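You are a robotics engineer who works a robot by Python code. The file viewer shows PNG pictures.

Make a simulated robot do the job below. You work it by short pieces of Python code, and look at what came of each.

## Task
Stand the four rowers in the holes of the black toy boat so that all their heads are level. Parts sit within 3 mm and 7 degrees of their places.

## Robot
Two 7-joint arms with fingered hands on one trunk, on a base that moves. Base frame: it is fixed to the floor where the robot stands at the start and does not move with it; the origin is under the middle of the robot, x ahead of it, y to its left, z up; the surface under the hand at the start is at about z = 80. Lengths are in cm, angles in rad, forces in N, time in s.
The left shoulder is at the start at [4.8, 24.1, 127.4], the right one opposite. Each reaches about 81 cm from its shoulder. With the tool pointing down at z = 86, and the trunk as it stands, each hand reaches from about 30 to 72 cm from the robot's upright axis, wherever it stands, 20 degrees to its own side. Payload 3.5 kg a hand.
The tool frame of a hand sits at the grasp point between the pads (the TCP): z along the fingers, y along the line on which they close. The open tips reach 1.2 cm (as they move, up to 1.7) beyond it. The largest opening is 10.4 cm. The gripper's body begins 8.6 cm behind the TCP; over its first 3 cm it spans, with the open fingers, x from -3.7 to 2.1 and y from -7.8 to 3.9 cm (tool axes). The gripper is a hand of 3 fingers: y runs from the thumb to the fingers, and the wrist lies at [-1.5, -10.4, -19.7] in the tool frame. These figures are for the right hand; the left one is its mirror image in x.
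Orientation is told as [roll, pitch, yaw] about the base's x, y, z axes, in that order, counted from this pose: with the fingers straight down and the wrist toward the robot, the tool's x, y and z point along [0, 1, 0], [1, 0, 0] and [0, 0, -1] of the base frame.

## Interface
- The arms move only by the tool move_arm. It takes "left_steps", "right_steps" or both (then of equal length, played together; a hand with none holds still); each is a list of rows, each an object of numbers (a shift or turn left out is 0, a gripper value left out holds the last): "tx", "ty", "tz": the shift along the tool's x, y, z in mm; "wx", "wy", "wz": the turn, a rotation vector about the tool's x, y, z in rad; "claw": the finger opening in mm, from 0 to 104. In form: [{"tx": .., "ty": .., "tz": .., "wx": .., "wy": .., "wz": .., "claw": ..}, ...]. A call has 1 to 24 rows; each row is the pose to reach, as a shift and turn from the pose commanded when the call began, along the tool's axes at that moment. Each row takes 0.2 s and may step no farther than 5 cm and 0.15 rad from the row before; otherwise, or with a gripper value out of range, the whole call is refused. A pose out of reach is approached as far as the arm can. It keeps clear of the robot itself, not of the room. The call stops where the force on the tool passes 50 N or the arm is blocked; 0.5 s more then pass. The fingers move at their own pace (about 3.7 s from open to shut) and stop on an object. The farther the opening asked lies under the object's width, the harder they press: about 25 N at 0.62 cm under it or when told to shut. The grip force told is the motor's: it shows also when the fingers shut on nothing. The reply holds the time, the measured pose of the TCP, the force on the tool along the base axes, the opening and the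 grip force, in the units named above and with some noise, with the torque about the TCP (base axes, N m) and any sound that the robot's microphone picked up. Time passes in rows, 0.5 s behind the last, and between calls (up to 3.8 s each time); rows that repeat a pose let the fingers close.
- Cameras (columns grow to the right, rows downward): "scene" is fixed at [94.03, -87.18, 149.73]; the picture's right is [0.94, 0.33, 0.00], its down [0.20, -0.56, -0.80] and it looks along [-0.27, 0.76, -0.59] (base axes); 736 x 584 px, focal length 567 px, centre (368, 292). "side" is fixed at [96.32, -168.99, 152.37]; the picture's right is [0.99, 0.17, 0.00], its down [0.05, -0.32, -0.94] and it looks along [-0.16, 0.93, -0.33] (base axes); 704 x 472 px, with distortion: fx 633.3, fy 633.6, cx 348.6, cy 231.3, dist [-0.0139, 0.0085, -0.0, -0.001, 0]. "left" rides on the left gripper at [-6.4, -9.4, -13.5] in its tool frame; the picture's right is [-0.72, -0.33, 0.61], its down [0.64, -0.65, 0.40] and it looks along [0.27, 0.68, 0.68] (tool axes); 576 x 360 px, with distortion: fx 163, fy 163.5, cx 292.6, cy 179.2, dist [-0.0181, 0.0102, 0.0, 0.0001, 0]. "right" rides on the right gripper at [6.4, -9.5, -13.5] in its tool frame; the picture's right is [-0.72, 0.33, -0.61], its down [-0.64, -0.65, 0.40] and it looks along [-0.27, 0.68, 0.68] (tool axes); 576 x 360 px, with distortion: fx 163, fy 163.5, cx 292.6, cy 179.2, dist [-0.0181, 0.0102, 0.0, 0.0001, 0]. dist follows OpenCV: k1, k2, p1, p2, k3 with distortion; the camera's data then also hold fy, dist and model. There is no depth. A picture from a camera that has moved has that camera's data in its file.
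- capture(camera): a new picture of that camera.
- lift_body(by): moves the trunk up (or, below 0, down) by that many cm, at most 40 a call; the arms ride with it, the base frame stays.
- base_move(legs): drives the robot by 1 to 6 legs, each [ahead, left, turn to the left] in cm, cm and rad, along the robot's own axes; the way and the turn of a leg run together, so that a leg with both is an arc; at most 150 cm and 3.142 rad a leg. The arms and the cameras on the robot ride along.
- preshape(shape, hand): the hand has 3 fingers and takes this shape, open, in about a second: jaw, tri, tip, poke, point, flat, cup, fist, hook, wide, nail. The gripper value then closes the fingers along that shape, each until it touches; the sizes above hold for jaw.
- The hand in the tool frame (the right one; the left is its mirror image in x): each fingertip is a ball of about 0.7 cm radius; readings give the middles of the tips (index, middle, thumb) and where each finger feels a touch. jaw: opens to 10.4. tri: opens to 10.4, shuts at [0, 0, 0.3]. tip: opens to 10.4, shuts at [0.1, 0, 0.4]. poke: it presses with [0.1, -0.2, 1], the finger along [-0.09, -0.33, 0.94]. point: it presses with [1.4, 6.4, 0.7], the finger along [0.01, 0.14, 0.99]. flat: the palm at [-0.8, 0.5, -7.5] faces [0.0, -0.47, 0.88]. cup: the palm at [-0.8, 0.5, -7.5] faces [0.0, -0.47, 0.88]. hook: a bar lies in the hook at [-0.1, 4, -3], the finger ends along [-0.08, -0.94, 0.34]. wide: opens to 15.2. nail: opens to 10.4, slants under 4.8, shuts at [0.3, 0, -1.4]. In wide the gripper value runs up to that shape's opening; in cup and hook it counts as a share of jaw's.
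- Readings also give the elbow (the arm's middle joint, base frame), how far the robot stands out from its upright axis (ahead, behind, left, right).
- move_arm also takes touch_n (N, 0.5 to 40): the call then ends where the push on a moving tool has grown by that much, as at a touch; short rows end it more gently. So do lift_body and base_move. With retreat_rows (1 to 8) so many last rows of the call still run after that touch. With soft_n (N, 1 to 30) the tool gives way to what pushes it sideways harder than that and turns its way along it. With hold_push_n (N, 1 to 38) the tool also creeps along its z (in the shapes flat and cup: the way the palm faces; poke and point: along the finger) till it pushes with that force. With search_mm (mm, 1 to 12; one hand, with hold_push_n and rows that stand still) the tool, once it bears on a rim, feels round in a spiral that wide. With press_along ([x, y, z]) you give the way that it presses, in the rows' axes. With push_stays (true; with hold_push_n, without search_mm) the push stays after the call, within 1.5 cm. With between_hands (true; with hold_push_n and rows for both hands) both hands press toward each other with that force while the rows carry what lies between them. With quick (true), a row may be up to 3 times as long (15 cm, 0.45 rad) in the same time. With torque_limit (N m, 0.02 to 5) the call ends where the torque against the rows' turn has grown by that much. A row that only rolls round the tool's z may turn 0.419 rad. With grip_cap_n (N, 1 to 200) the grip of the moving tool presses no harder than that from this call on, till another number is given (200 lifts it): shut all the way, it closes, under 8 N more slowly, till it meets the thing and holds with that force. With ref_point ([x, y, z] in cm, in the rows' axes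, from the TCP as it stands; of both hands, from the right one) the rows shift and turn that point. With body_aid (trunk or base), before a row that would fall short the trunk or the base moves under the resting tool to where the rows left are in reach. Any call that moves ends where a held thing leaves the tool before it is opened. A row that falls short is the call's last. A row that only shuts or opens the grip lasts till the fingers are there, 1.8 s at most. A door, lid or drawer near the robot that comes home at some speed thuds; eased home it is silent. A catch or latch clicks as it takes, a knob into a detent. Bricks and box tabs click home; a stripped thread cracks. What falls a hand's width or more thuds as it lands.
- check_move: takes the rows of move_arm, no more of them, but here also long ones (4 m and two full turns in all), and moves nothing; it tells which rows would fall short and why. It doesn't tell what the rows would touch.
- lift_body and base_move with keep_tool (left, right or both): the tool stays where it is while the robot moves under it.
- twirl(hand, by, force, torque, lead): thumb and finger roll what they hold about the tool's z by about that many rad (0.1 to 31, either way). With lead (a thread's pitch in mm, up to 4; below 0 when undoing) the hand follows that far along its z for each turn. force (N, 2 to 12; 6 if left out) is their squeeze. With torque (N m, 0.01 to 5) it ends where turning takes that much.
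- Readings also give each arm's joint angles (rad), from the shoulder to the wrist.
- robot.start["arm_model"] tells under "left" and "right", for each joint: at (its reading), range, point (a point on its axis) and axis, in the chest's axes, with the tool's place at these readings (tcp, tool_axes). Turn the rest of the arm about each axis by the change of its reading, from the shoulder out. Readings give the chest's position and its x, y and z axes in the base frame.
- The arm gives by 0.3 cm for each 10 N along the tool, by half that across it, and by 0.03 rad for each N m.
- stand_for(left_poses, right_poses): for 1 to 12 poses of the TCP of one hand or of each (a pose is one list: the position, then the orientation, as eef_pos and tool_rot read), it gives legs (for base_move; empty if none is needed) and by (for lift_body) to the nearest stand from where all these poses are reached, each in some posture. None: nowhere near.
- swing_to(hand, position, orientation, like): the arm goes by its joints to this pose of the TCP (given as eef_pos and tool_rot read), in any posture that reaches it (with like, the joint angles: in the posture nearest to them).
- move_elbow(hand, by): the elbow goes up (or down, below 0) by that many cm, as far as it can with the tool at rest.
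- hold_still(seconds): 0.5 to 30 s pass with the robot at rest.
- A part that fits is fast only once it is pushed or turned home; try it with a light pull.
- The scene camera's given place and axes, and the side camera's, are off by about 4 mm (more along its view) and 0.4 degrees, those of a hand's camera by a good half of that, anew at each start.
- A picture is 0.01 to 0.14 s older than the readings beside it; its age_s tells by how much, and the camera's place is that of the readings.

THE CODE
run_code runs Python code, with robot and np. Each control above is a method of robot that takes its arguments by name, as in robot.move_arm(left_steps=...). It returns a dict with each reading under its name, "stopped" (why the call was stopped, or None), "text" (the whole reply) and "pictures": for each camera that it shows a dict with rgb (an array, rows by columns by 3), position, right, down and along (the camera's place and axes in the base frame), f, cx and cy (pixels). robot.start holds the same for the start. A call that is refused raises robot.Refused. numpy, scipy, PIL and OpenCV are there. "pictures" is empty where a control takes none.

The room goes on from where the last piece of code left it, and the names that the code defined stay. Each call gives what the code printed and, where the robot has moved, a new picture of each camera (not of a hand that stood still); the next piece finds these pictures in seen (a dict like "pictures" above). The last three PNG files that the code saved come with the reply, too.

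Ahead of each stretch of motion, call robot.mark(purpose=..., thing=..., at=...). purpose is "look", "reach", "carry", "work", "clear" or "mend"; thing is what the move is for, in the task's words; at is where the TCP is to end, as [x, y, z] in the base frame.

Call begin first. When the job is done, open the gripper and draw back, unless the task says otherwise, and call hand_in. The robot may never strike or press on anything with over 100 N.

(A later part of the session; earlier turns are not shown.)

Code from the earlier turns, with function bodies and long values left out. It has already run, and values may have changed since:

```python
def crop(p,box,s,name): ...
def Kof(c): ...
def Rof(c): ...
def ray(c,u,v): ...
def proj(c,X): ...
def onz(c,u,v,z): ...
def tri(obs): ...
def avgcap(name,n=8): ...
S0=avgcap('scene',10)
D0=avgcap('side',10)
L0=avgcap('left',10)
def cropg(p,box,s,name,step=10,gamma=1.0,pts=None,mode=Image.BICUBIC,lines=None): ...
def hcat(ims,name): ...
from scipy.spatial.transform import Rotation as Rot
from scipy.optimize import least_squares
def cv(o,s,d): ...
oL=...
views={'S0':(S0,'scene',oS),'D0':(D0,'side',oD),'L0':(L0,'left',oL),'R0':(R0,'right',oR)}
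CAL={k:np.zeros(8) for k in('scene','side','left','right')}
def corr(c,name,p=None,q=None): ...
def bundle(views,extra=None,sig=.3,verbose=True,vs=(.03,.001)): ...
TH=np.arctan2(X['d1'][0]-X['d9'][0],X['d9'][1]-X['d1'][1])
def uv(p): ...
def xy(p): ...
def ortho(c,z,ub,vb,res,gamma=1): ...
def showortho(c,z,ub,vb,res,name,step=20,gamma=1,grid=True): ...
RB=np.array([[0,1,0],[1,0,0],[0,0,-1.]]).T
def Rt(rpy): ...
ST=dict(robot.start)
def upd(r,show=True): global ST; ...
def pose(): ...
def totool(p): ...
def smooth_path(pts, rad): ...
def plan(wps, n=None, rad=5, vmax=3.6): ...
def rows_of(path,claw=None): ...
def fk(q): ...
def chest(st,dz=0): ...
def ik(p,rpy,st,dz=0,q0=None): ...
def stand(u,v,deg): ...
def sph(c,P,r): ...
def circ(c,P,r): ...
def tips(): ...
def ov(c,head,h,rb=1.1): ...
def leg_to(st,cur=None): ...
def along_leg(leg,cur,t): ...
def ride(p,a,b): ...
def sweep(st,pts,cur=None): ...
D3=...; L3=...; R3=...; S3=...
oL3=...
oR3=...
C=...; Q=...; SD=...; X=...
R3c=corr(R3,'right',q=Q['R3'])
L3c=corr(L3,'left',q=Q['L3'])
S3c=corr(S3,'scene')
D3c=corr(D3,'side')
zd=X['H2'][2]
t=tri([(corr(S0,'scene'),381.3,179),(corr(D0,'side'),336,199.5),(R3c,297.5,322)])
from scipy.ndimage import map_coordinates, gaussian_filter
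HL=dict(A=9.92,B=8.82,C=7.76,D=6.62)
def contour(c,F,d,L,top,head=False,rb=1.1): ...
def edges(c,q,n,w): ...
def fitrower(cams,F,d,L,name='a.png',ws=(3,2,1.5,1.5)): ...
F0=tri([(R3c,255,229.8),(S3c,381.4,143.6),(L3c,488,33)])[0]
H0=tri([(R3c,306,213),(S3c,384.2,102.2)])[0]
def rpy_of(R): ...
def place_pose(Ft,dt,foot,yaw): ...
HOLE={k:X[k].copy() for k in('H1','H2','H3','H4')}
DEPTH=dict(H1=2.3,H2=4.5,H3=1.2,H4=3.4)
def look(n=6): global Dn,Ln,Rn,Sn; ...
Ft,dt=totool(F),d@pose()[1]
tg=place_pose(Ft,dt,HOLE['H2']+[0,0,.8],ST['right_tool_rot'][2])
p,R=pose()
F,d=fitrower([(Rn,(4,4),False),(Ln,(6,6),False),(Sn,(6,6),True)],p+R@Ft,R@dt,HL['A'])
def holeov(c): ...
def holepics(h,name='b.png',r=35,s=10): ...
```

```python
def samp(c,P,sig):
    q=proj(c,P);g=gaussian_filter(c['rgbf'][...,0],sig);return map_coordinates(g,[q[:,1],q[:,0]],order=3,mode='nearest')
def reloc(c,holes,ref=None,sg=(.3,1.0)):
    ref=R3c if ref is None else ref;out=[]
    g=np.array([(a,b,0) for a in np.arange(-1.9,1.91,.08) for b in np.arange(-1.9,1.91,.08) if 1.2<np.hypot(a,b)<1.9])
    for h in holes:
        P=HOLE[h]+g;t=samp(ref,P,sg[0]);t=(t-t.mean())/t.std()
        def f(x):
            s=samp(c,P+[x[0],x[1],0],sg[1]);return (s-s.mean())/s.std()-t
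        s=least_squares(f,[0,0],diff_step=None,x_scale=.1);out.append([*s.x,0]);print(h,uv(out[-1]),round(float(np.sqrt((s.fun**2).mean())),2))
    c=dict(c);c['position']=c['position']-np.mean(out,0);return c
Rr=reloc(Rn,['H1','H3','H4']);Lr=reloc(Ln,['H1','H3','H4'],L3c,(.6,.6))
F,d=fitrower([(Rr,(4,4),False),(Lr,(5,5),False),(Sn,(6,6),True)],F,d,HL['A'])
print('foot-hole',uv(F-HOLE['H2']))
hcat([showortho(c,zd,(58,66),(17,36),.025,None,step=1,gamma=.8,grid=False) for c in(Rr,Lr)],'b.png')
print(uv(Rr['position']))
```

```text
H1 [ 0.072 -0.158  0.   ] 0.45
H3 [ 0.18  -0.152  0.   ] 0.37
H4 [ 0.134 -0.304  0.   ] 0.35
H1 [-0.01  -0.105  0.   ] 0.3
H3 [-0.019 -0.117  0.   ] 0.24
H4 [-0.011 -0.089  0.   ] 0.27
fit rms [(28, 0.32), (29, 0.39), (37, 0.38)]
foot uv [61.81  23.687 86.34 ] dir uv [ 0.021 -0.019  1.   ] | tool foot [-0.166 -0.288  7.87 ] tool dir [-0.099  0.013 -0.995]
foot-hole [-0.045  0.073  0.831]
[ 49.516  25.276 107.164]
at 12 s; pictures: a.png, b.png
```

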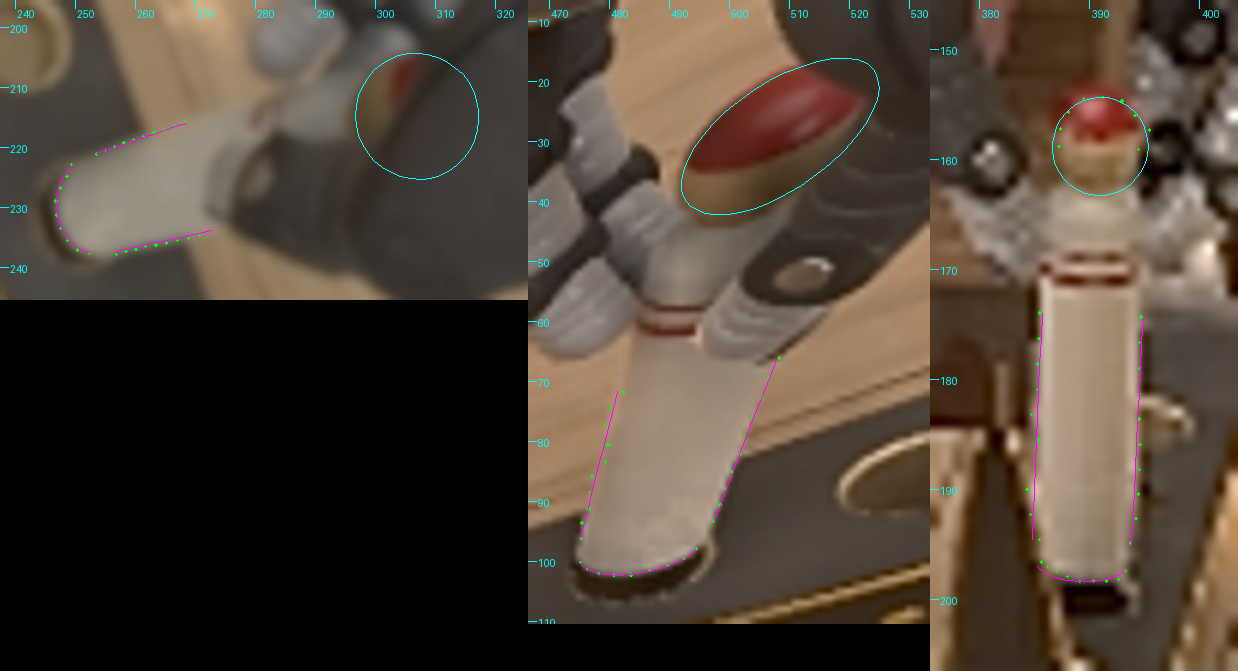

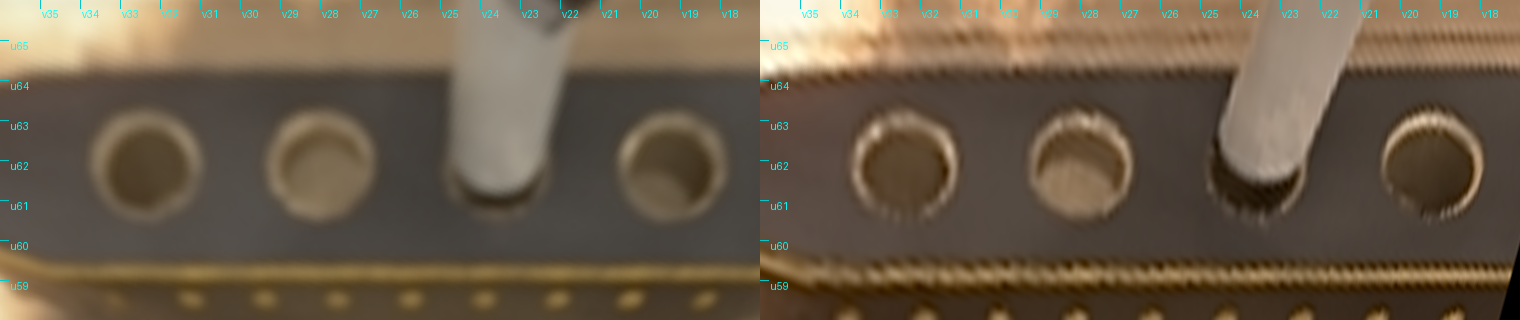

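```python
def insert(F,d,h,gain=.7,over=.05,touch=3):
    p,R=pose();Ft=(F-p)@R;ax=np.cross(d,[0,0,1.])*gain;H=HOLE[h];gap=F[2]-H[2];tot=gap+DEPTH[h]+over
    zs=[];z=0
    while z<tot-1e-6:
        z=min(tot,z+(.25 if (z<gap+.4 or z>tot-.7) else .45));zs.append(z)
    path=[]
    for i,z in enumerate(zs):
        s=min(1,(i+1)/2);Ri=Rot.from_rotvec(ax*s).as_matrix()@R
        Fi=F+s*np.r_[(H-F)[:2],0]-[0,0,z];path.append(np.r_[Fi-Ri@Ft,rpy_of(Ri)])
    print('rows',len(path),'end',path[-1])
    return upd(robot.move_arm(right_steps=rows_of(np.array(path)),touch_n=touch))
r=insert(F,d,'H2')
look()
def rowov(c,h,k,dep=None):
    top=HOLE[h]+[0,0,HL[k]-(DEPTH[h] if dep is None else dep)]
    return [(sph(c,top,1.02),(0,255,255)),(circ(c,top-[0,0,2.85],1.1),(255,255,0)),(circ(c,HOLE[h],1.33),(0,255,0))]
def seatpics(pairs,name='a.png'):
    ims=[]
    for c in(Rn,Ln,Sn):
        ls=sum([rowov(c,h,k) for h,k in pairs],[]);q=np.vstack([l[0] for l in ls]);lo=np.floor(q.min(0)-10).astype(int);hi=np.ceil(q.max(0)+10).astype(int)
        s=int(max(2,min(750//(hi[1]-lo[1]),600//(hi[0]-lo[0]))))
        ims.append(cropg(c,(lo[0],lo[1],hi[0],hi[1]),s,None,gamma=.8,lines=ls))
    hcat(ims,name)
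seatpics([('H2','A')])
```

```text
rows 16 end [57.067 33.563 88.784 -0.09  -0.011  0.754]
stopped: None | t 15.4
{'right_eef_pos': [56.91, 33.46, 88.78], 'right_tool_rot': [-0.09, -0.01, 0.753], 'right_wrist_force': [1.0, 0.4, 2.1], 'right_torque': [-0.01, -0.01, -0.05], 'right_finger_gap': 1.35, 'right_finger_force': 4.3, 'right_fingertips': [[0.61, 1.1, 0.32], [-1.11, 1.39, 0.43], [-0.01, -1.48, 0.39]], 'right_joint angles': [0.675, 0.579, -0.824, 1.698, 0.298, -1.286, 0.771], 'right_elbow': [45.38, -1.1, 106.66], 'robot x, y, heading': [2.89, 12.09, 0.753], 'chest position': [5.4, 14.35, 127.65]} uv [61.354 24.372 88.78 ]
{'right_touch': [None, [-1.08, 0.97, 0.39], [-0.17, -1.1, 0.29]], "right joints allow a turn about the tool's z of": [2.094, -2.094]}
at 15 s; pictures: scene, right, side, a.png
```

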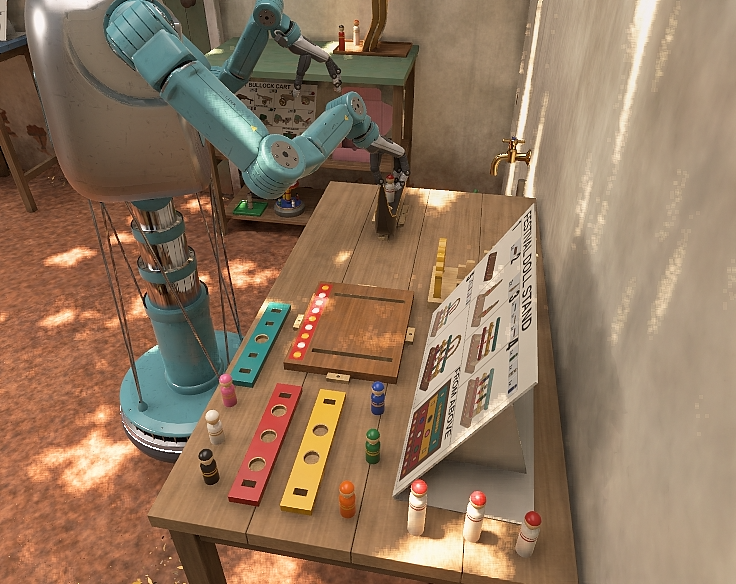

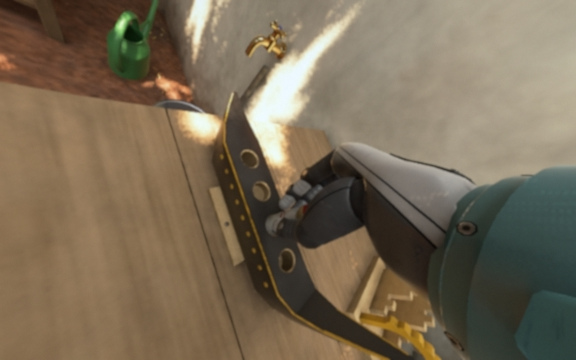

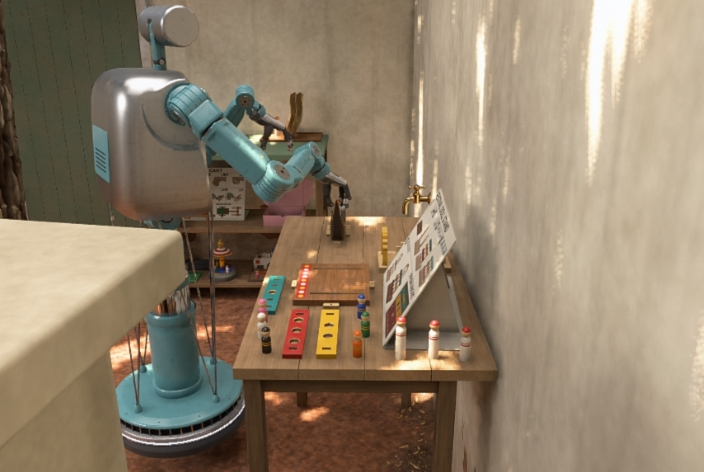

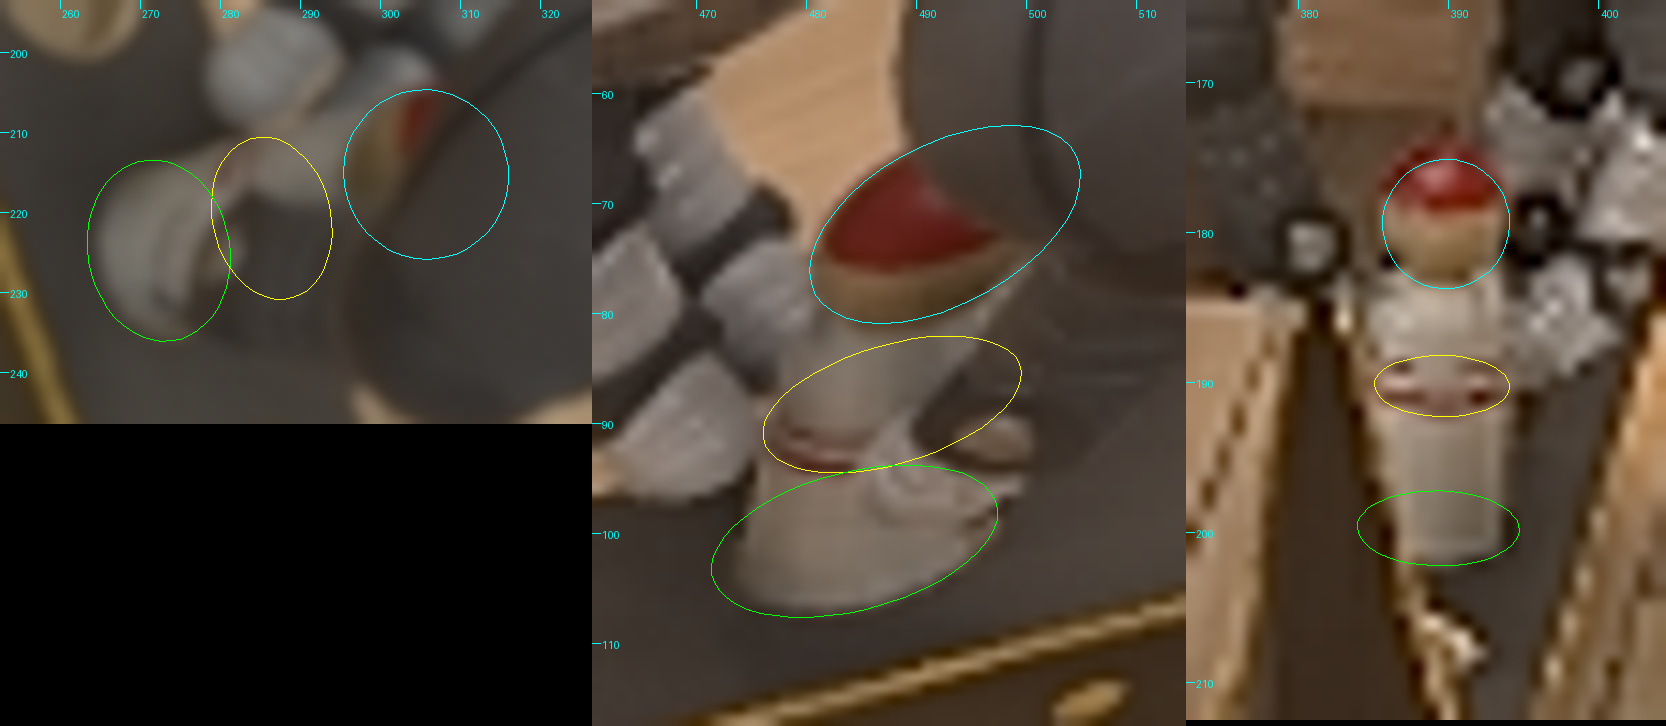

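```python
def release(name,end_uv,yaw):
    p,R=pose();e=xy(end_uv);rp=ST['right_tool_rot']
    robot.mark(purpose='clear',thing=name,at=[float(v) for v in e])
    pa=plan([[p[0],p[1],100,rp[0]*.5,rp[1]*.5,rp[2]],[*e,0,0,yaw]],rad=5)
    return upd(robot.move_arm(right_steps=[dict(claw=46.)]+rows_of(pa,46)))
r=release('tallest rower',[56.5,16,102.5],TH+np.radians(32))
look();seatpics([('H2','A')])
Sc=corr(S0,'scene');Dc=corr(D0,'side')
print('arch top',uv(tri([(Sc,441,240),(Dc,384.5,227)])[0]))
b=ST['robot x, y, heading'];cp=np.array(ST['chest position']);ca=np.array(ST['chest axes'])
def bodyov(c):
    ls=[(circ(c,[b[0],b[1],z],24),col) for z,col in((0,(255,0,0)),(10,(255,255,0)),(20,(0,255,0)))]+[(circ(c,[b[0],b[1],80],16),(0,255,255))]
    for z in(-35,):
        ls.append((proj(c,[cp+np.array([x,y,z])@ca for x,y in((14,18),(14,-18),(-14,-18),(-14,18),(14,18))]),(255,0,255)))
    return ls
hcat([cropg(Sn,(0,0,300,500),2,None,step=50,lines=bodyov(Sn)),cropg(Dn,(60,50,310,472),3,None,step=50,lines=bodyov(Dn))],'b.png')
```

```text
stopped: None | t 19.0
{'right_eef_pos': [53.57, 24.43, 102.72], 'right_tool_rot': [0.0, -0.007, 0.716], 'right_wrist_force': [-0.3, 0.0, 0.3], 'right_torque': [0.03, -0.03, 0.01], 'right_finger_gap': 4.5, 'right_finger_force': 0.1, 'right_fingertips': [[0.68, 2.99, 0.36], [-1.2, 2.96, 0.44], [-0.06, -3.11, 0.32]], 'right_joint angles': [0.625, 0.885, -0.543, 2.264, 0.63, -1.618, 0.878], 'right_elbow': [48.03, -9.25, 111.45], 'robot x, y, heading': [2.89, 12.09, 0.753], 'chest position': [5.42, 14.37, 127.65]} uv [ 56.674  15.958 102.72 ]
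{"right joints allow a turn about the tool's z of": [0.524, -3.84]}
arch top [76.551 -3.419 91.606]
at 19 s; pictures: scene, right, side, a.png, b.png
```

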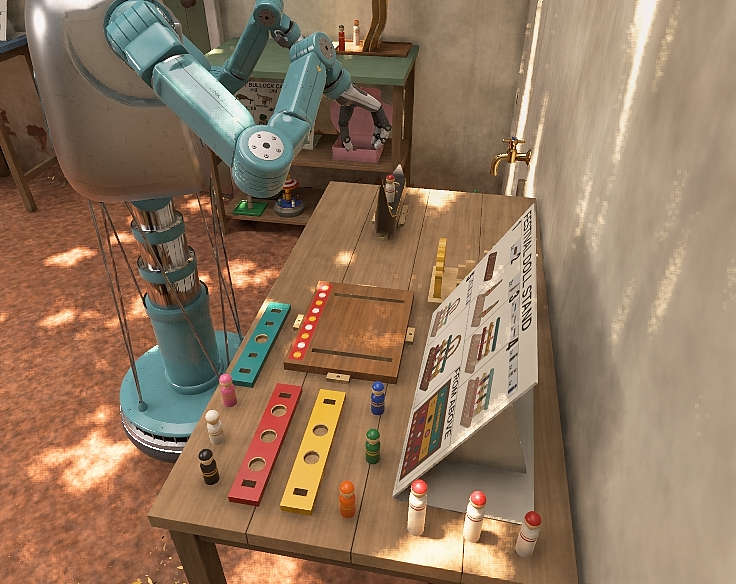

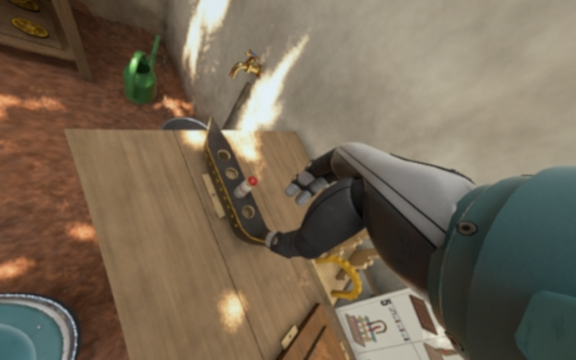

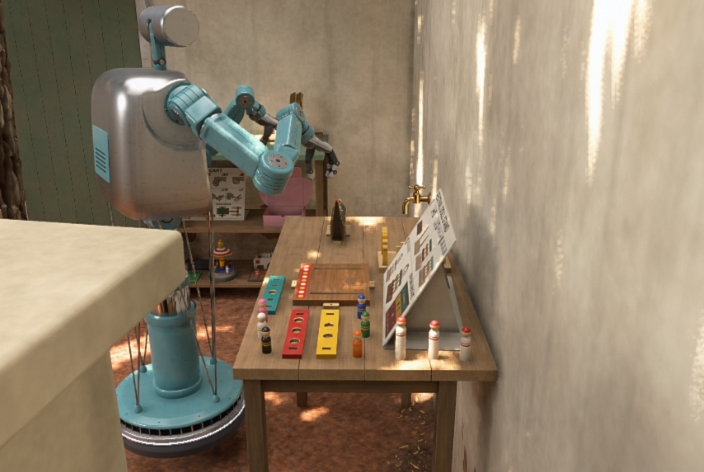

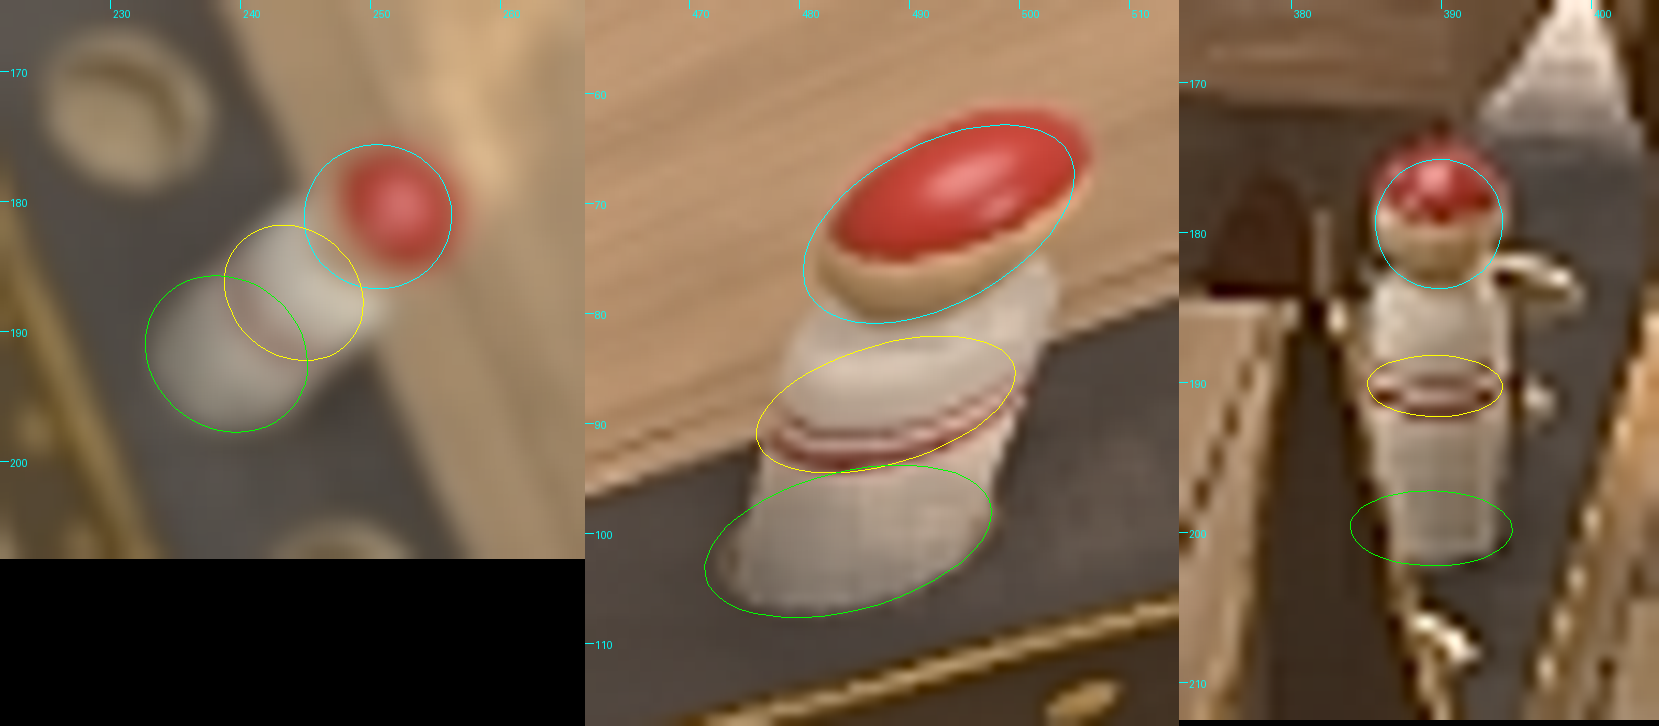

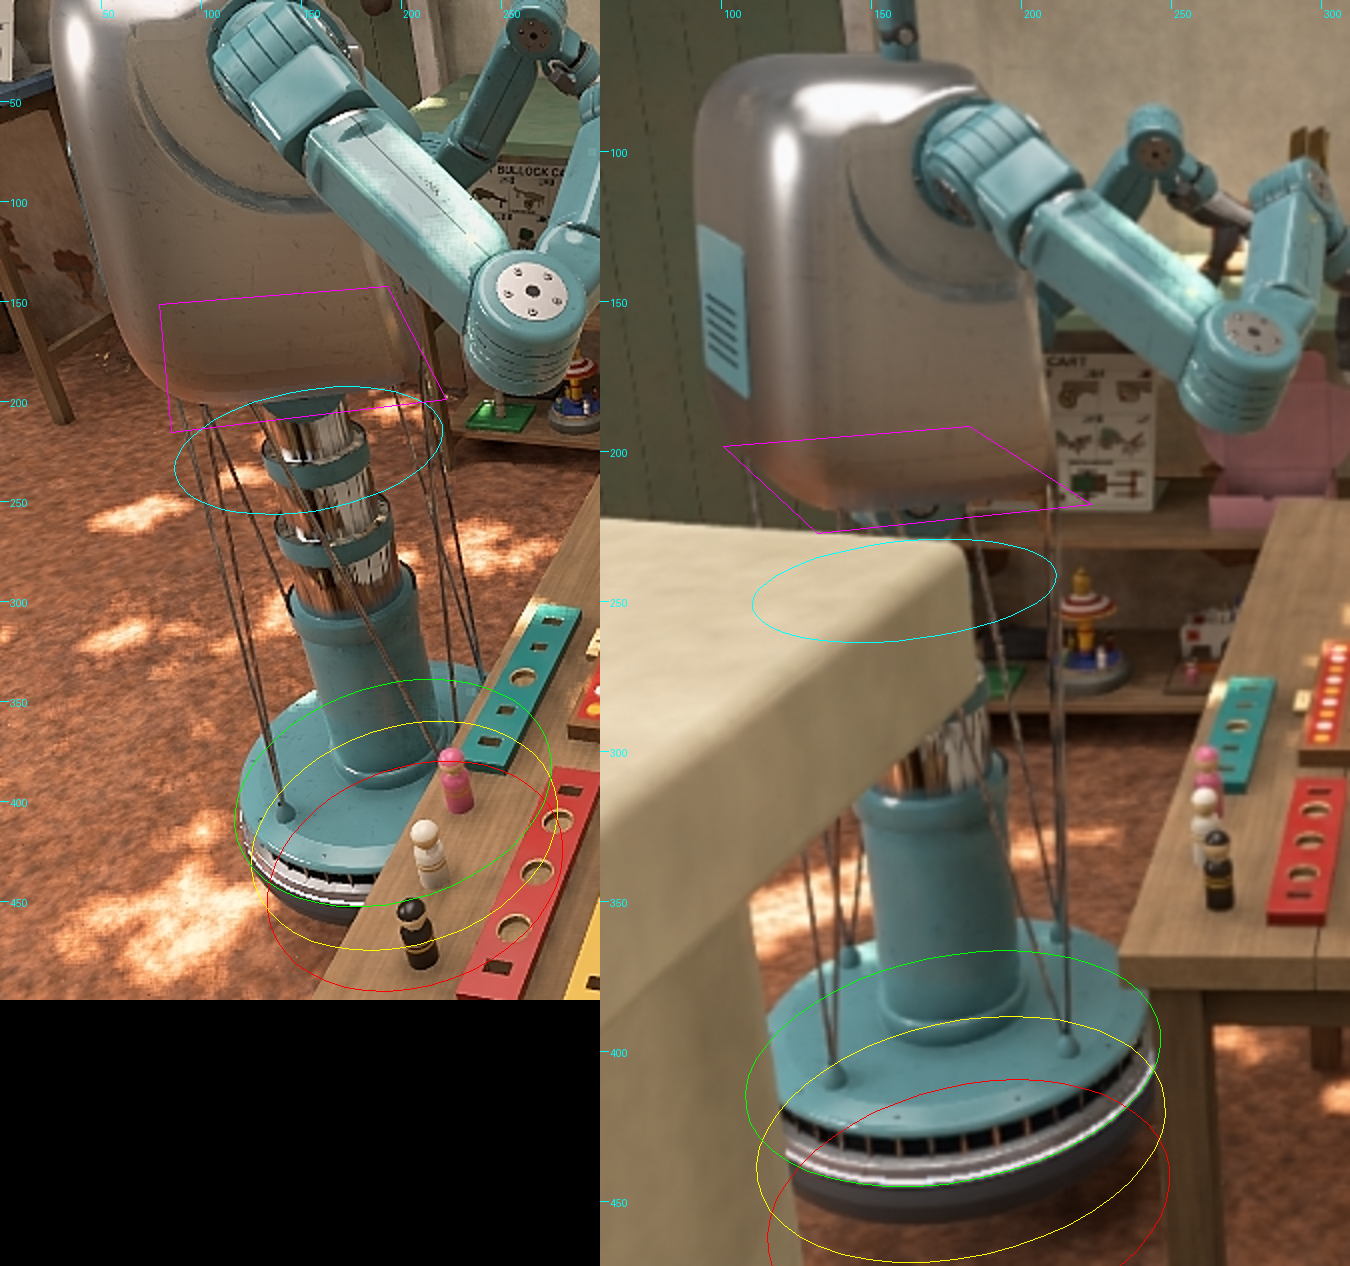

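```python
DEPTH=dict(H1=2.25,H2=4.42,H3=1.15,H4=3.33)
def chain(ps):
    o=[]
    for a,b in zip(ps[:-1],ps[1:]): o+=[np.array(a)+(np.array(b)-a)*t for t in np.linspace(0,1,6)]
    return o
HM=dict(mid=chain([(-1.1,2.8,-7.8,1.1),(-1.1,4.9,-3.7,1.05),(-1.1,4.2,-.8,.9),(-1.15,3,.4,.72)]),
 idx=chain([(1.2,2.8,-7.8,1.2),(.9,4.8,-3.6,1.05),(.75,4.1,-.8,.9),(.65,3,.36,.72)]),
 thumb=chain([(0,-3.1,.3,.85),(0,-3.7,-1.7,1.05),(.5,-3.8,-5.5,1.5),(.5,-3,-9.5,1.9)]),
 palm=chain([(.6,2.3,-8.8,1.6),(.6,-2,-11.3,1.7),(-.5,-5.5,-13.5,2)])+chain([(-2.2,2.3,-8.8,1.6),(-2.2,-5.5,-13.5,2)]),
 wrist=chain([(-1.5,-6.3,-15,3.6),(-1.5,-10.4,-19.7,5.3)]),cam=chain([(2,-7,-14.5,.8),(6.4,-9.5,-13.5,1.7),(7.2,-11.5,-15.5,1.7),(6,-13,-17,1)]))
HM={k:np.array(v) for k,v in HM.items()}
c0=np.array([74.55,-54.55,80.4]);c1=np.array([89.65,-55.35,106.6]);ce=(c1-c0)/np.linalg.norm(c1-c0);cw=np.array([.046,1,0]);cw-=ce*(cw@ce);cw/=np.linalg.norm(cw);cn=np.cross(cw,ce)
def d_card(P):
    q=(P-c0)@np.array([ce,cw,cn]).T;return np.linalg.norm(q-np.clip(q,[0,0,-.05],[30.4,44,.6]),axis=1)
def d_doll(P,u,v,top):
    return np.linalg.norm(P-np.stack([0*P[:,0]+u,0*P[:,0]+v,np.clip(P[:,2],80,top-1.1)],1),axis=1)-1.15
OBS=dict(card=d_card,wall=lambda P:99-P[:,0],orange=lambda P:d_doll(P,68.85,-57.7,86.3),green=lambda P:d_doll(P,70.7,-48.5,86.3),stern=lambda P:np.min([np.linalg.norm(P-s[:3],axis=1)-s[3] for s in chain([(61.85,14.5,85,2.2),(61.85,13,91,1.3),(61.85,11.1,96.3,.5)])],0))
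for k in 'BCD': OBS[k]=(lambda P,q=uv(X[k]):d_doll(P,q[0],q[1],q[2]+1.1))
OBS['H2']=(lambda P,q=uv(HOLE['H2']):d_doll(P,q[0],q[1],92.1))
def clear(path,skip=(),lim=4):
    res={}
    for q in path:
        R=Rt(q[3:])
        for n,S in HM.items():
            P=uv(q[:3]+S[:,:3]@R.T)
            for o,f in OBS.items():
                if o not in skip: res[(n,o)]=min(res.get((n,o),99),(f(P)-S[:,3]).min())
    return sorted([(round(float(v),1),*k) for k,v in res.items() if v<lim])[:5]
GOFF=np.array([-.22,.07,0])
def gpose(k,al,roll=0):
    rp=[roll,0,TH+np.radians(al)];return np.r_[X[k]-[0,0,2.95]-Rt(rp)@GOFF,rp]
def off(g,du,dv,dz): return g+np.r_[xy([du,dv,dz]),0,0,0]
for k in 'BCD':
    for al in(15,25,35,45):
        g=gpose(k,al);print(k,al,'at',clear([g],(k,)+tuple('BCD'[:'BCD'.index(k)]))[:2],'up5.5',clear([off(g,0,0,z) for z in np.linspace(0,5.5,8)],'BCD')[:2],'up20',clear([off(g,0,0,z) for z in np.linspace(0,20,21)],'BCD')[:1])
```

```text
B 15 at [(0.2, 'idx', 'card'), (0.6, 'mid', 'C')] up5.5 [(0.1, 'idx', 'card'), (1.4, 'palm', 'card')] up20 [(0.1, 'idx', 'card')]
B 25 at [(-0.4, 'idx', 'card'), (0.8, 'mid', 'C')] up5.5 [(-0.6, 'idx', 'card'), (1.1, 'mid', 'card')] up20 [(-0.6, 'idx', 'card')]
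B 35 at [(-0.9, 'idx', 'card'), (1.0, 'mid', 'card')] up5.5 [(-1.1, 'idx', 'card'), (0.4, 'mid', 'card')] up20 [(-1.1, 'idx', 'card')]
B 45 at [(-1.1, 'idx', 'card'), (0.3, 'mid', 'card')] up5.5 [(-1.1, 'idx', 'card'), (-0.4, 'mid', 'card')] up20 [(-1.1, 'idx', 'card')]
C 15 at [(0.5, 'mid', 'D'), (0.8, 'palm', 'card')] up5.5 [(0.1, 'palm', 'card'), (1.0, 'idx', 'card')] up20 [(-0.7, 'idx', 'card')]
C 25 at [(0.9, 'palm', 'card'), (1.0, 'mid', 'D')] up5.5 [(-0.1, 'palm', 'card'), (0.6, 'idx', 'card')] up20 [(-1.1, 'idx', 'card')]
C 35 at [(1.0, 'palm', 'card'), (1.7, 'mid', 'D')] up5.5 [(-0.4, 'palm', 'card'), (0.2, 'idx', 'card')] up20 [(-1.2, 'idx', 'card')]
C 45 at [(1.0, 'palm', 'card'), (2.4, 'mid', 'D')] up5.5 [(-0.8, 'palm', 'card'), (-0.3, 'idx', 'card')] up20 [(-1.2, 'idx', 'card')]
D 15 at [(0.4, 'cam', 'card'), (0.6, 'mid', 'wall')] up5.5 [(0.4, 'cam', 'card'), (0.6, 'mid', 'wall')] up20 [(0.4, 'cam', 'card')]
D 25 at [(0.8, 'mid', 'wall'), (1.6, 'cam', 'card')] up5.5 [(0.8, 'mid', 'wall'), (1.6, 'cam', 'card')] up20 [(0.8, 'mid', 'wall')]
D 35 at [(1.0, 'mid', 'wall'), (2.0, 'palm', 'wall')] up5.5 [(1.0, 'mid', 'wall'), (2.0, 'palm', 'wall')] up20 [(1.0, 'mid', 'wall')]
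D 45 at [(1.5, 'mid', 'wall'), (2.0, 'palm', 'wall')] up5.5 [(1.5, 'mid', 'wall'), (2.0, 'palm', 'wall')] up20 [(1.5, 'mid', 'wall')]
at 19 s; pictures: none, as the robot has not moved
```

```python
for k in 'BCD':
    sk=tuple('BCD'[:'BCD'.index(k)+1]);print(k)
    for ro in(0,8,15,22):
        print('  roll',ro,[(al,)+(clear([gpose(k,al,np.radians(ro))],sk,9)[0]) for al in(-50,-35,-20,20,35,50,65)])
print(Rt([.2,0,0])[:,2])
for c,p in[(R3c,(184,100)),(R3c,(205,135)),(L3c,(300,180)),(L3c,(365,172)),(corr(L0,'left'),(225,320))]: print(uv(onz(c,*p,0)))
cropg(D0,(440,300,560,472),6,'a.png');cropg(L3,(240,40,440,260),5,'b.png')
```

```text
B
  roll 0 [(-50, 0.6, 'thumb', 'card'), (-35, 1.4, 'thumb', 'card'), (-20, 0.9, 'idx', 'C'), (20, -0.1, 'idx', 'card'), (35, -0.9, 'idx', 'card'), (50, -1.1, 'idx', 'card'), (65, -1.1, 'mid', 'card')]
  roll 8 [(-50, 0.6, 'thumb', 'card'), (-35, 1.4, 'thumb', 'card'), (-20, 1.1, 'idx', 'C'), (20, 0.5, 'mid', 'C'), (35, -0.3, 'idx', 'card'), (50, -1.1, 'idx', 'card'), (65, -1.0, 'idx', 'card')]
  roll 15 [(-50, 0.6, 'thumb', 'card'), (-35, 1.4, 'thumb', 'card'), (-20, 1.3, 'idx', 'C'), (20, 0.4, 'mid', 'C'), (35, 0.2, 'idx', 'card'), (50, -0.8, 'idx', 'card'), (65, -1.1, 'idx', 'card')]
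  roll 22 [(-50, 0.6, 'thumb', 'card'), (-35, 1.3, 'thumb', 'card'), (-20, 1.5, 'idx', 'C'), (20, 0.3, 'mid', 'C'), (35, 0.2, 'mid', 'C'), (50, -0.3, 'idx', 'card'), (65, -1.1, 'idx', 'card')]
C
  roll 0 [(-50, -1.5, 'palm', 'card'), (-35, -1.3, 'thumb', 'card'), (-20, -0.6, 'thumb', 'card'), (20, 0.7, 'mid', 'D'), (35, 1.0, 'palm', 'card'), (50, 0.9, 'palm', 'card'), (65, 0.8, 'palm', 'card')]
  roll 8 [(-50, -0.9, 'thumb', 'card'), (-35, -0.3, 'thumb', 'card'), (-20, 0.4, 'idx', 'D'), (20, 0.4, 'mid', 'D'), (35, 1.3, 'mid', 'D'), (50, 2.2, 'palm', 'card'), (65, 1.9, 'palm', 'card')]
  roll 15 [(-50, -0.5, 'thumb', 'card'), (-35, 0.2, 'thumb', 'card'), (-20, 0.5, 'idx', 'D'), (20, 0.1, 'mid', 'D'), (35, 1.0, 'mid', 'D'), (50, 2.2, 'mid', 'D'), (65, 3.0, 'palm', 'card')]
  roll 22 [(-50, -0.2, 'thumb', 'card'), (-35, 0.6, 'thumb', 'card'), (-20, 0.6, 'idx', 'D'), (20, -0.2, 'mid', 'D'), (35, 0.6, 'mid', 'D'), (50, 1.7, 'mid', 'D'), (65, 2.8, 'mid', 'D')]
D
  roll 0 [(-50, -4.3, 'wrist', 'card'), (-35, -3.4, 'wrist', 'card'), (-20, -1.7, 'cam', 'card'), (20, 0.7, 'mid', 'wall'), (35, 1.0, 'mid', 'wall'), (50, 1.7, 'mid', 'wall'), (65, 2.2, 'palm', 'wall')]
  roll 8 [(-50, -3.5, 'wrist', 'card'), (-35, -1.7, 'cam', 'card'), (-20, -1.7, 'cam', 'card'), (20, 0.5, 'mid', 'wall'), (35, 0.8, 'mid', 'wall'), (50, 1.1, 'palm', 'wall'), (65, 1.1, 'palm', 'wall')]
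  roll 15 [(-50, -1.9, 'wrist', 'card'), (-35, -1.7, 'cam', 'card'), (-20, -1.3, 'cam', 'card'), (20, 0.4, 'mid', 'wall'), (35, 0.5, 'mid', 'wall'), (50, 0.3, 'palm', 'wall'), (65, -0.1, 'wrist', 'wall')]
  roll 22 [(-50, -1.7, 'cam', 'card'), (-35, -1.7, 'cam', 'card'), (-20, -0.6, 'cam', 'card'), (20, 0.2, 'mid', 'wall'), (35, 0.2, 'palm', 'wall'), (50, -0.4, 'palm', 'wall'), (65, -2.1, 'wrist', 'wall')]
[ 0.     0.199 -0.98 ]
[ 95.297 143.823   0.   ]
[101.656 109.832   0.   ]
[102.406 129.114   0.   ]
[98.915 66.116  0.   ]
[100.287 158.983   0.   ]
at 19 s; pictures: a.png, b.png
```

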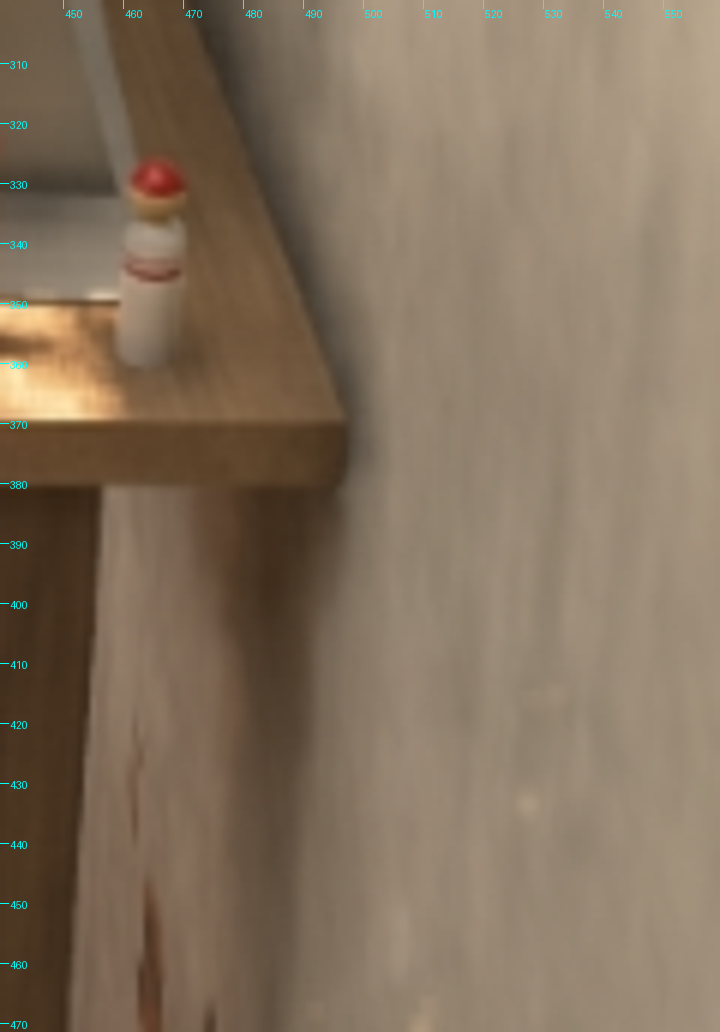

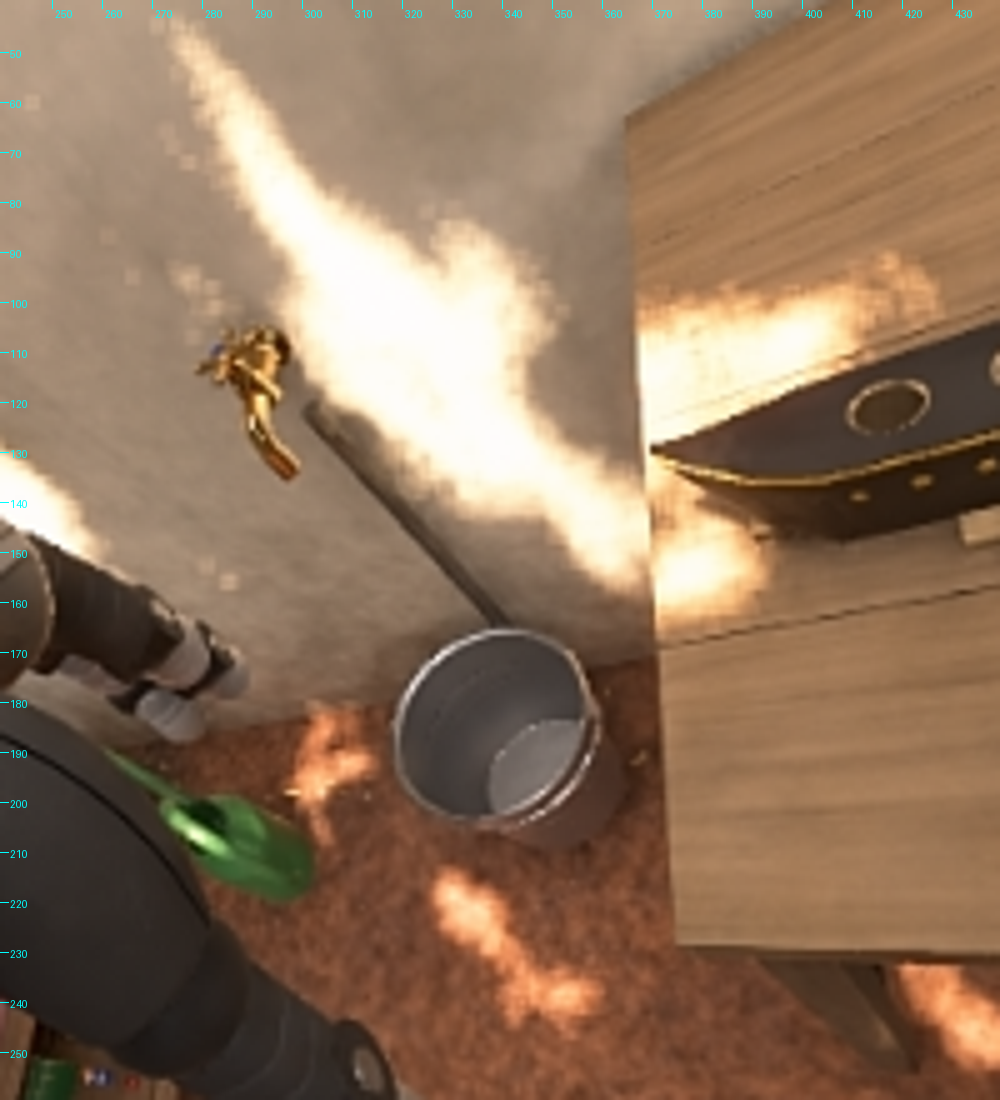

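```python
OBS['wall']=lambda P:99.7-P[:,0]
gB=gpose('B',-30)
PB=stand(13,-12,0);PB[2]=ST['robot x, y, heading'][2]
cur=np.array(ST['robot x, y, heading']);p0=np.r_[ride(ST['right_eef_pos'],cur,PB),ST['right_tool_rot']]
def ikpath(P,st,q=None):
    q=np.array(ST['right_joint angles'] if q is None else q);worst=0
    for x in P:
        q,e,pts=ik(x[:3],x[3:],st,q0=q);worst=max(worst,e);print(uv(x[:3]).round(1),q.round(2),round(e,2),'elbow',uv(pts[3]).round(0))
    return worst
w=ikpath([p0+(off(gB,-1,0,14)-p0)*t for t in np.linspace(0,1,6)]+[gB],PB)
print(clear([off(gB,0,0,z) for z in np.linspace(0,15,31)],'B'))
if w<.1:
    robot.mark(purpose='reach',thing='second tallest rower',at=[float(v) for v in gB[:3]])
    r=upd(robot.base_move(legs=[leg_to(PB)]))
    pa=plan([off(gB,0,0,14),off(gB,0,0,6.3)],rad=10,vmax=4.2)
    print(len(pa),clear(pa));print(robot.check_move(right_steps=rows_of(pa,44))['text'])
```

```text
[ 65.   -7.5 102.7] [ 0.64  0.87 -0.55  2.24  0.63 -1.61  0.86] 0.0 elbow [ 54. -40. 111.]
[ 67.5 -17.7 102.2] [ 0.3   1.2  -0.28  2.31  0.72 -1.44  1.03] 0.0 elbow [ 51. -49. 117.]
[ 69.9 -27.8 101.6] [-0.21  1.01  0.4   2.27  0.68 -1.51  0.81] 0.0 elbow [ 44. -52. 112.]
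[ 72.4 -38.  101. ] [-0.36  0.89  0.7   2.12  0.67 -1.49  0.68] 0.0 elbow [ 40. -53. 111.]
[ 74.9 -48.1 100.4] [-0.4   0.87  0.86  1.89  0.65 -1.44  0.6 ] 0.0 elbow [ 39. -53. 111.]
[ 77.4 -58.2  99.9] [-0.37  0.94  0.94  1.55  0.62 -1.34  0.56] 0.0 elbow [ 41. -53. 112.]
[ 78.4 -58.2  85.9] [-0.19  0.8   0.66  1.24  0.48 -0.98  0.53] 0.0 elbow [ 41. -50. 108.]
[(1.3, 'idx', 'C'), (1.7, 'thumb', 'card'), (2.5, 'idx', 'card'), (2.7, 'palm', 'card'), (3.1, 'mid', 'C')]
stopped: None | t 21.1
{'right_eef_pos': [65.44, 2.67, 102.58], 'right_tool_rot': [-0.001, -0.009, 0.714], 'right_wrist_force': [-0.4, -0.1, -0.4], 'right_torque': [-0.01, 0.0, -0.03], 'right_finger_gap': 4.5, 'right_finger_force': 0.0, 'right_fingertips': [[0.68, 2.99, 0.36], [-1.2, 2.96, 0.44], [-0.06, -3.11, 0.32]], 'right_joint angles': [0.625, 0.885, -0.543, 2.262, 0.63, -1.616, 0.876], 'right_elbow': [59.69, -31.41, 111.39], 'robot x, y, heading': [14.99, -9.31, 0.762], 'chest position': [17.35, -7.61, 127.61]} uv [ 65.08  -7.36 102.58]
20 [(2.4, 'idx', 'B'), (2.4, 'mid', 'B'), (2.4, 'thumb', 'B'), (2.9, 'idx', 'card'), (3.9, 'mid', 'card')]
every row is in reach
right fingertips at the last pose, as now bent (base frame): [[89.3, -46.1, 91.7], [88.7, -47.8, 91.7], [83.4, -44.4, 91.8]]
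at 21 s; pictures: scene, right, left, side
```

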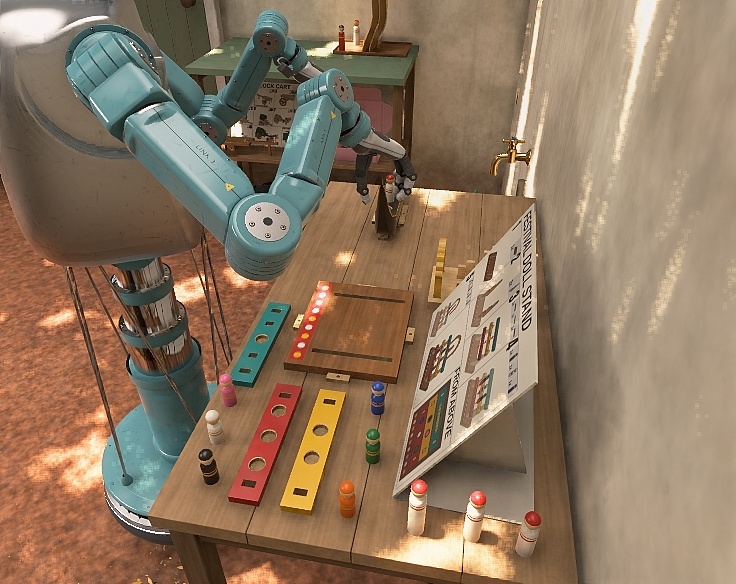

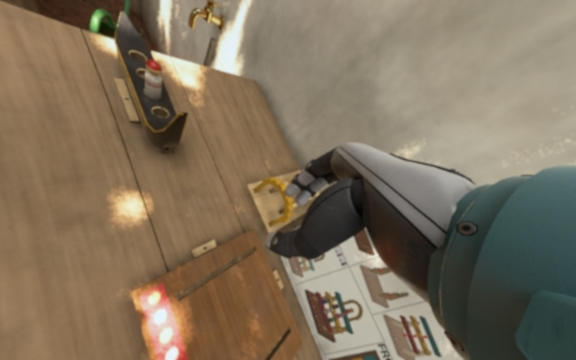

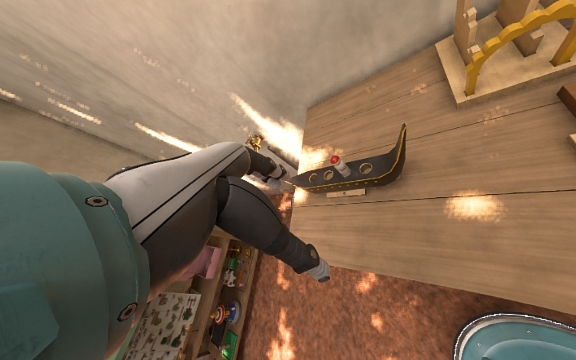

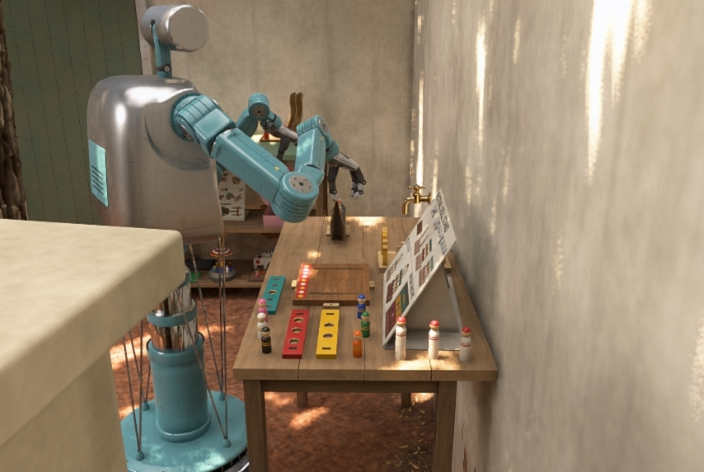

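```python
pa=plan([off(gB,-1.5,-1,15),off(gB,0,0,6.3)],rad=8,vmax=4.2);print(clear(pa))
r=upd(robot.move_arm(right_steps=rows_of(pa,44)))
def pickpics(k):
    look(5);h=X[k][2]-80;ims=[]
    p,R=pose()
    for c in(Rn,Sn,Dn):
        ls=ov(c,X[k],h);q=np.vstack([l[0] for l in ls]);lo=np.floor(q.min(0)-10).astype(int);hi=np.ceil(q.max(0)+10).astype(int)
        s=int(max(2,min(800//(hi[1]-lo[1]),620//(hi[0]-lo[0]))))
        ims.append(cropg(c,(lo[0],lo[1],hi[0],hi[1]),s,None,gamma=.9,lines=ls))
    hcat(ims,'a.png')
pickpics('B')
p,R=pose()
hcat([cropg(c,bx,s,None,step=20,lines=[(sph(c,p+R@x[:3],x[3]),(0,255,0)) for S in HM.values() for x in list(S[::6])+[S[-1]]]+[(proj(c,xy([c0,c1])),(255,0,255))]) for c,bx,s in((Sn,(280,220,560,560),3),(Dn,(320,170,480,370),4))],'b.png')
```

```text
[(2.4, 'idx', 'B'), (2.4, 'mid', 'B'), (2.4, 'thumb', 'B'), (3.5, 'idx', 'card')]
stopped: None | t 25.7
{'right_eef_pos': [86.28, -45.5, 92.09], 'right_tool_rot': [0.003, 0.005, -0.367], 'right_wrist_force': [0.2, -0.5, -0.1], 'right_torque': [0.0, 0.0, 0.05], 'right_finger_gap': 4.41, 'right_finger_force': 0.1, 'right_fingertips': [[0.58, 2.89, 0.39], [-1.12, 2.93, 0.42], [0.0, -2.89, 0.35]], 'right_joint angles': [-0.421, 0.927, 0.761, 1.408, 0.63, -1.086, 0.641], 'right_elbow': [48.25, -46.22, 112.21], 'robot x, y, heading': [15.02, -9.35, 0.762], 'chest position': [17.37, -7.61, 127.62]} uv [ 78.315 -58.148  92.09 ]
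{"right joints allow a turn about the tool's z of": [1.571, -1.222]}
at 26 s; pictures: scene, right, side, a.png, b.png
```

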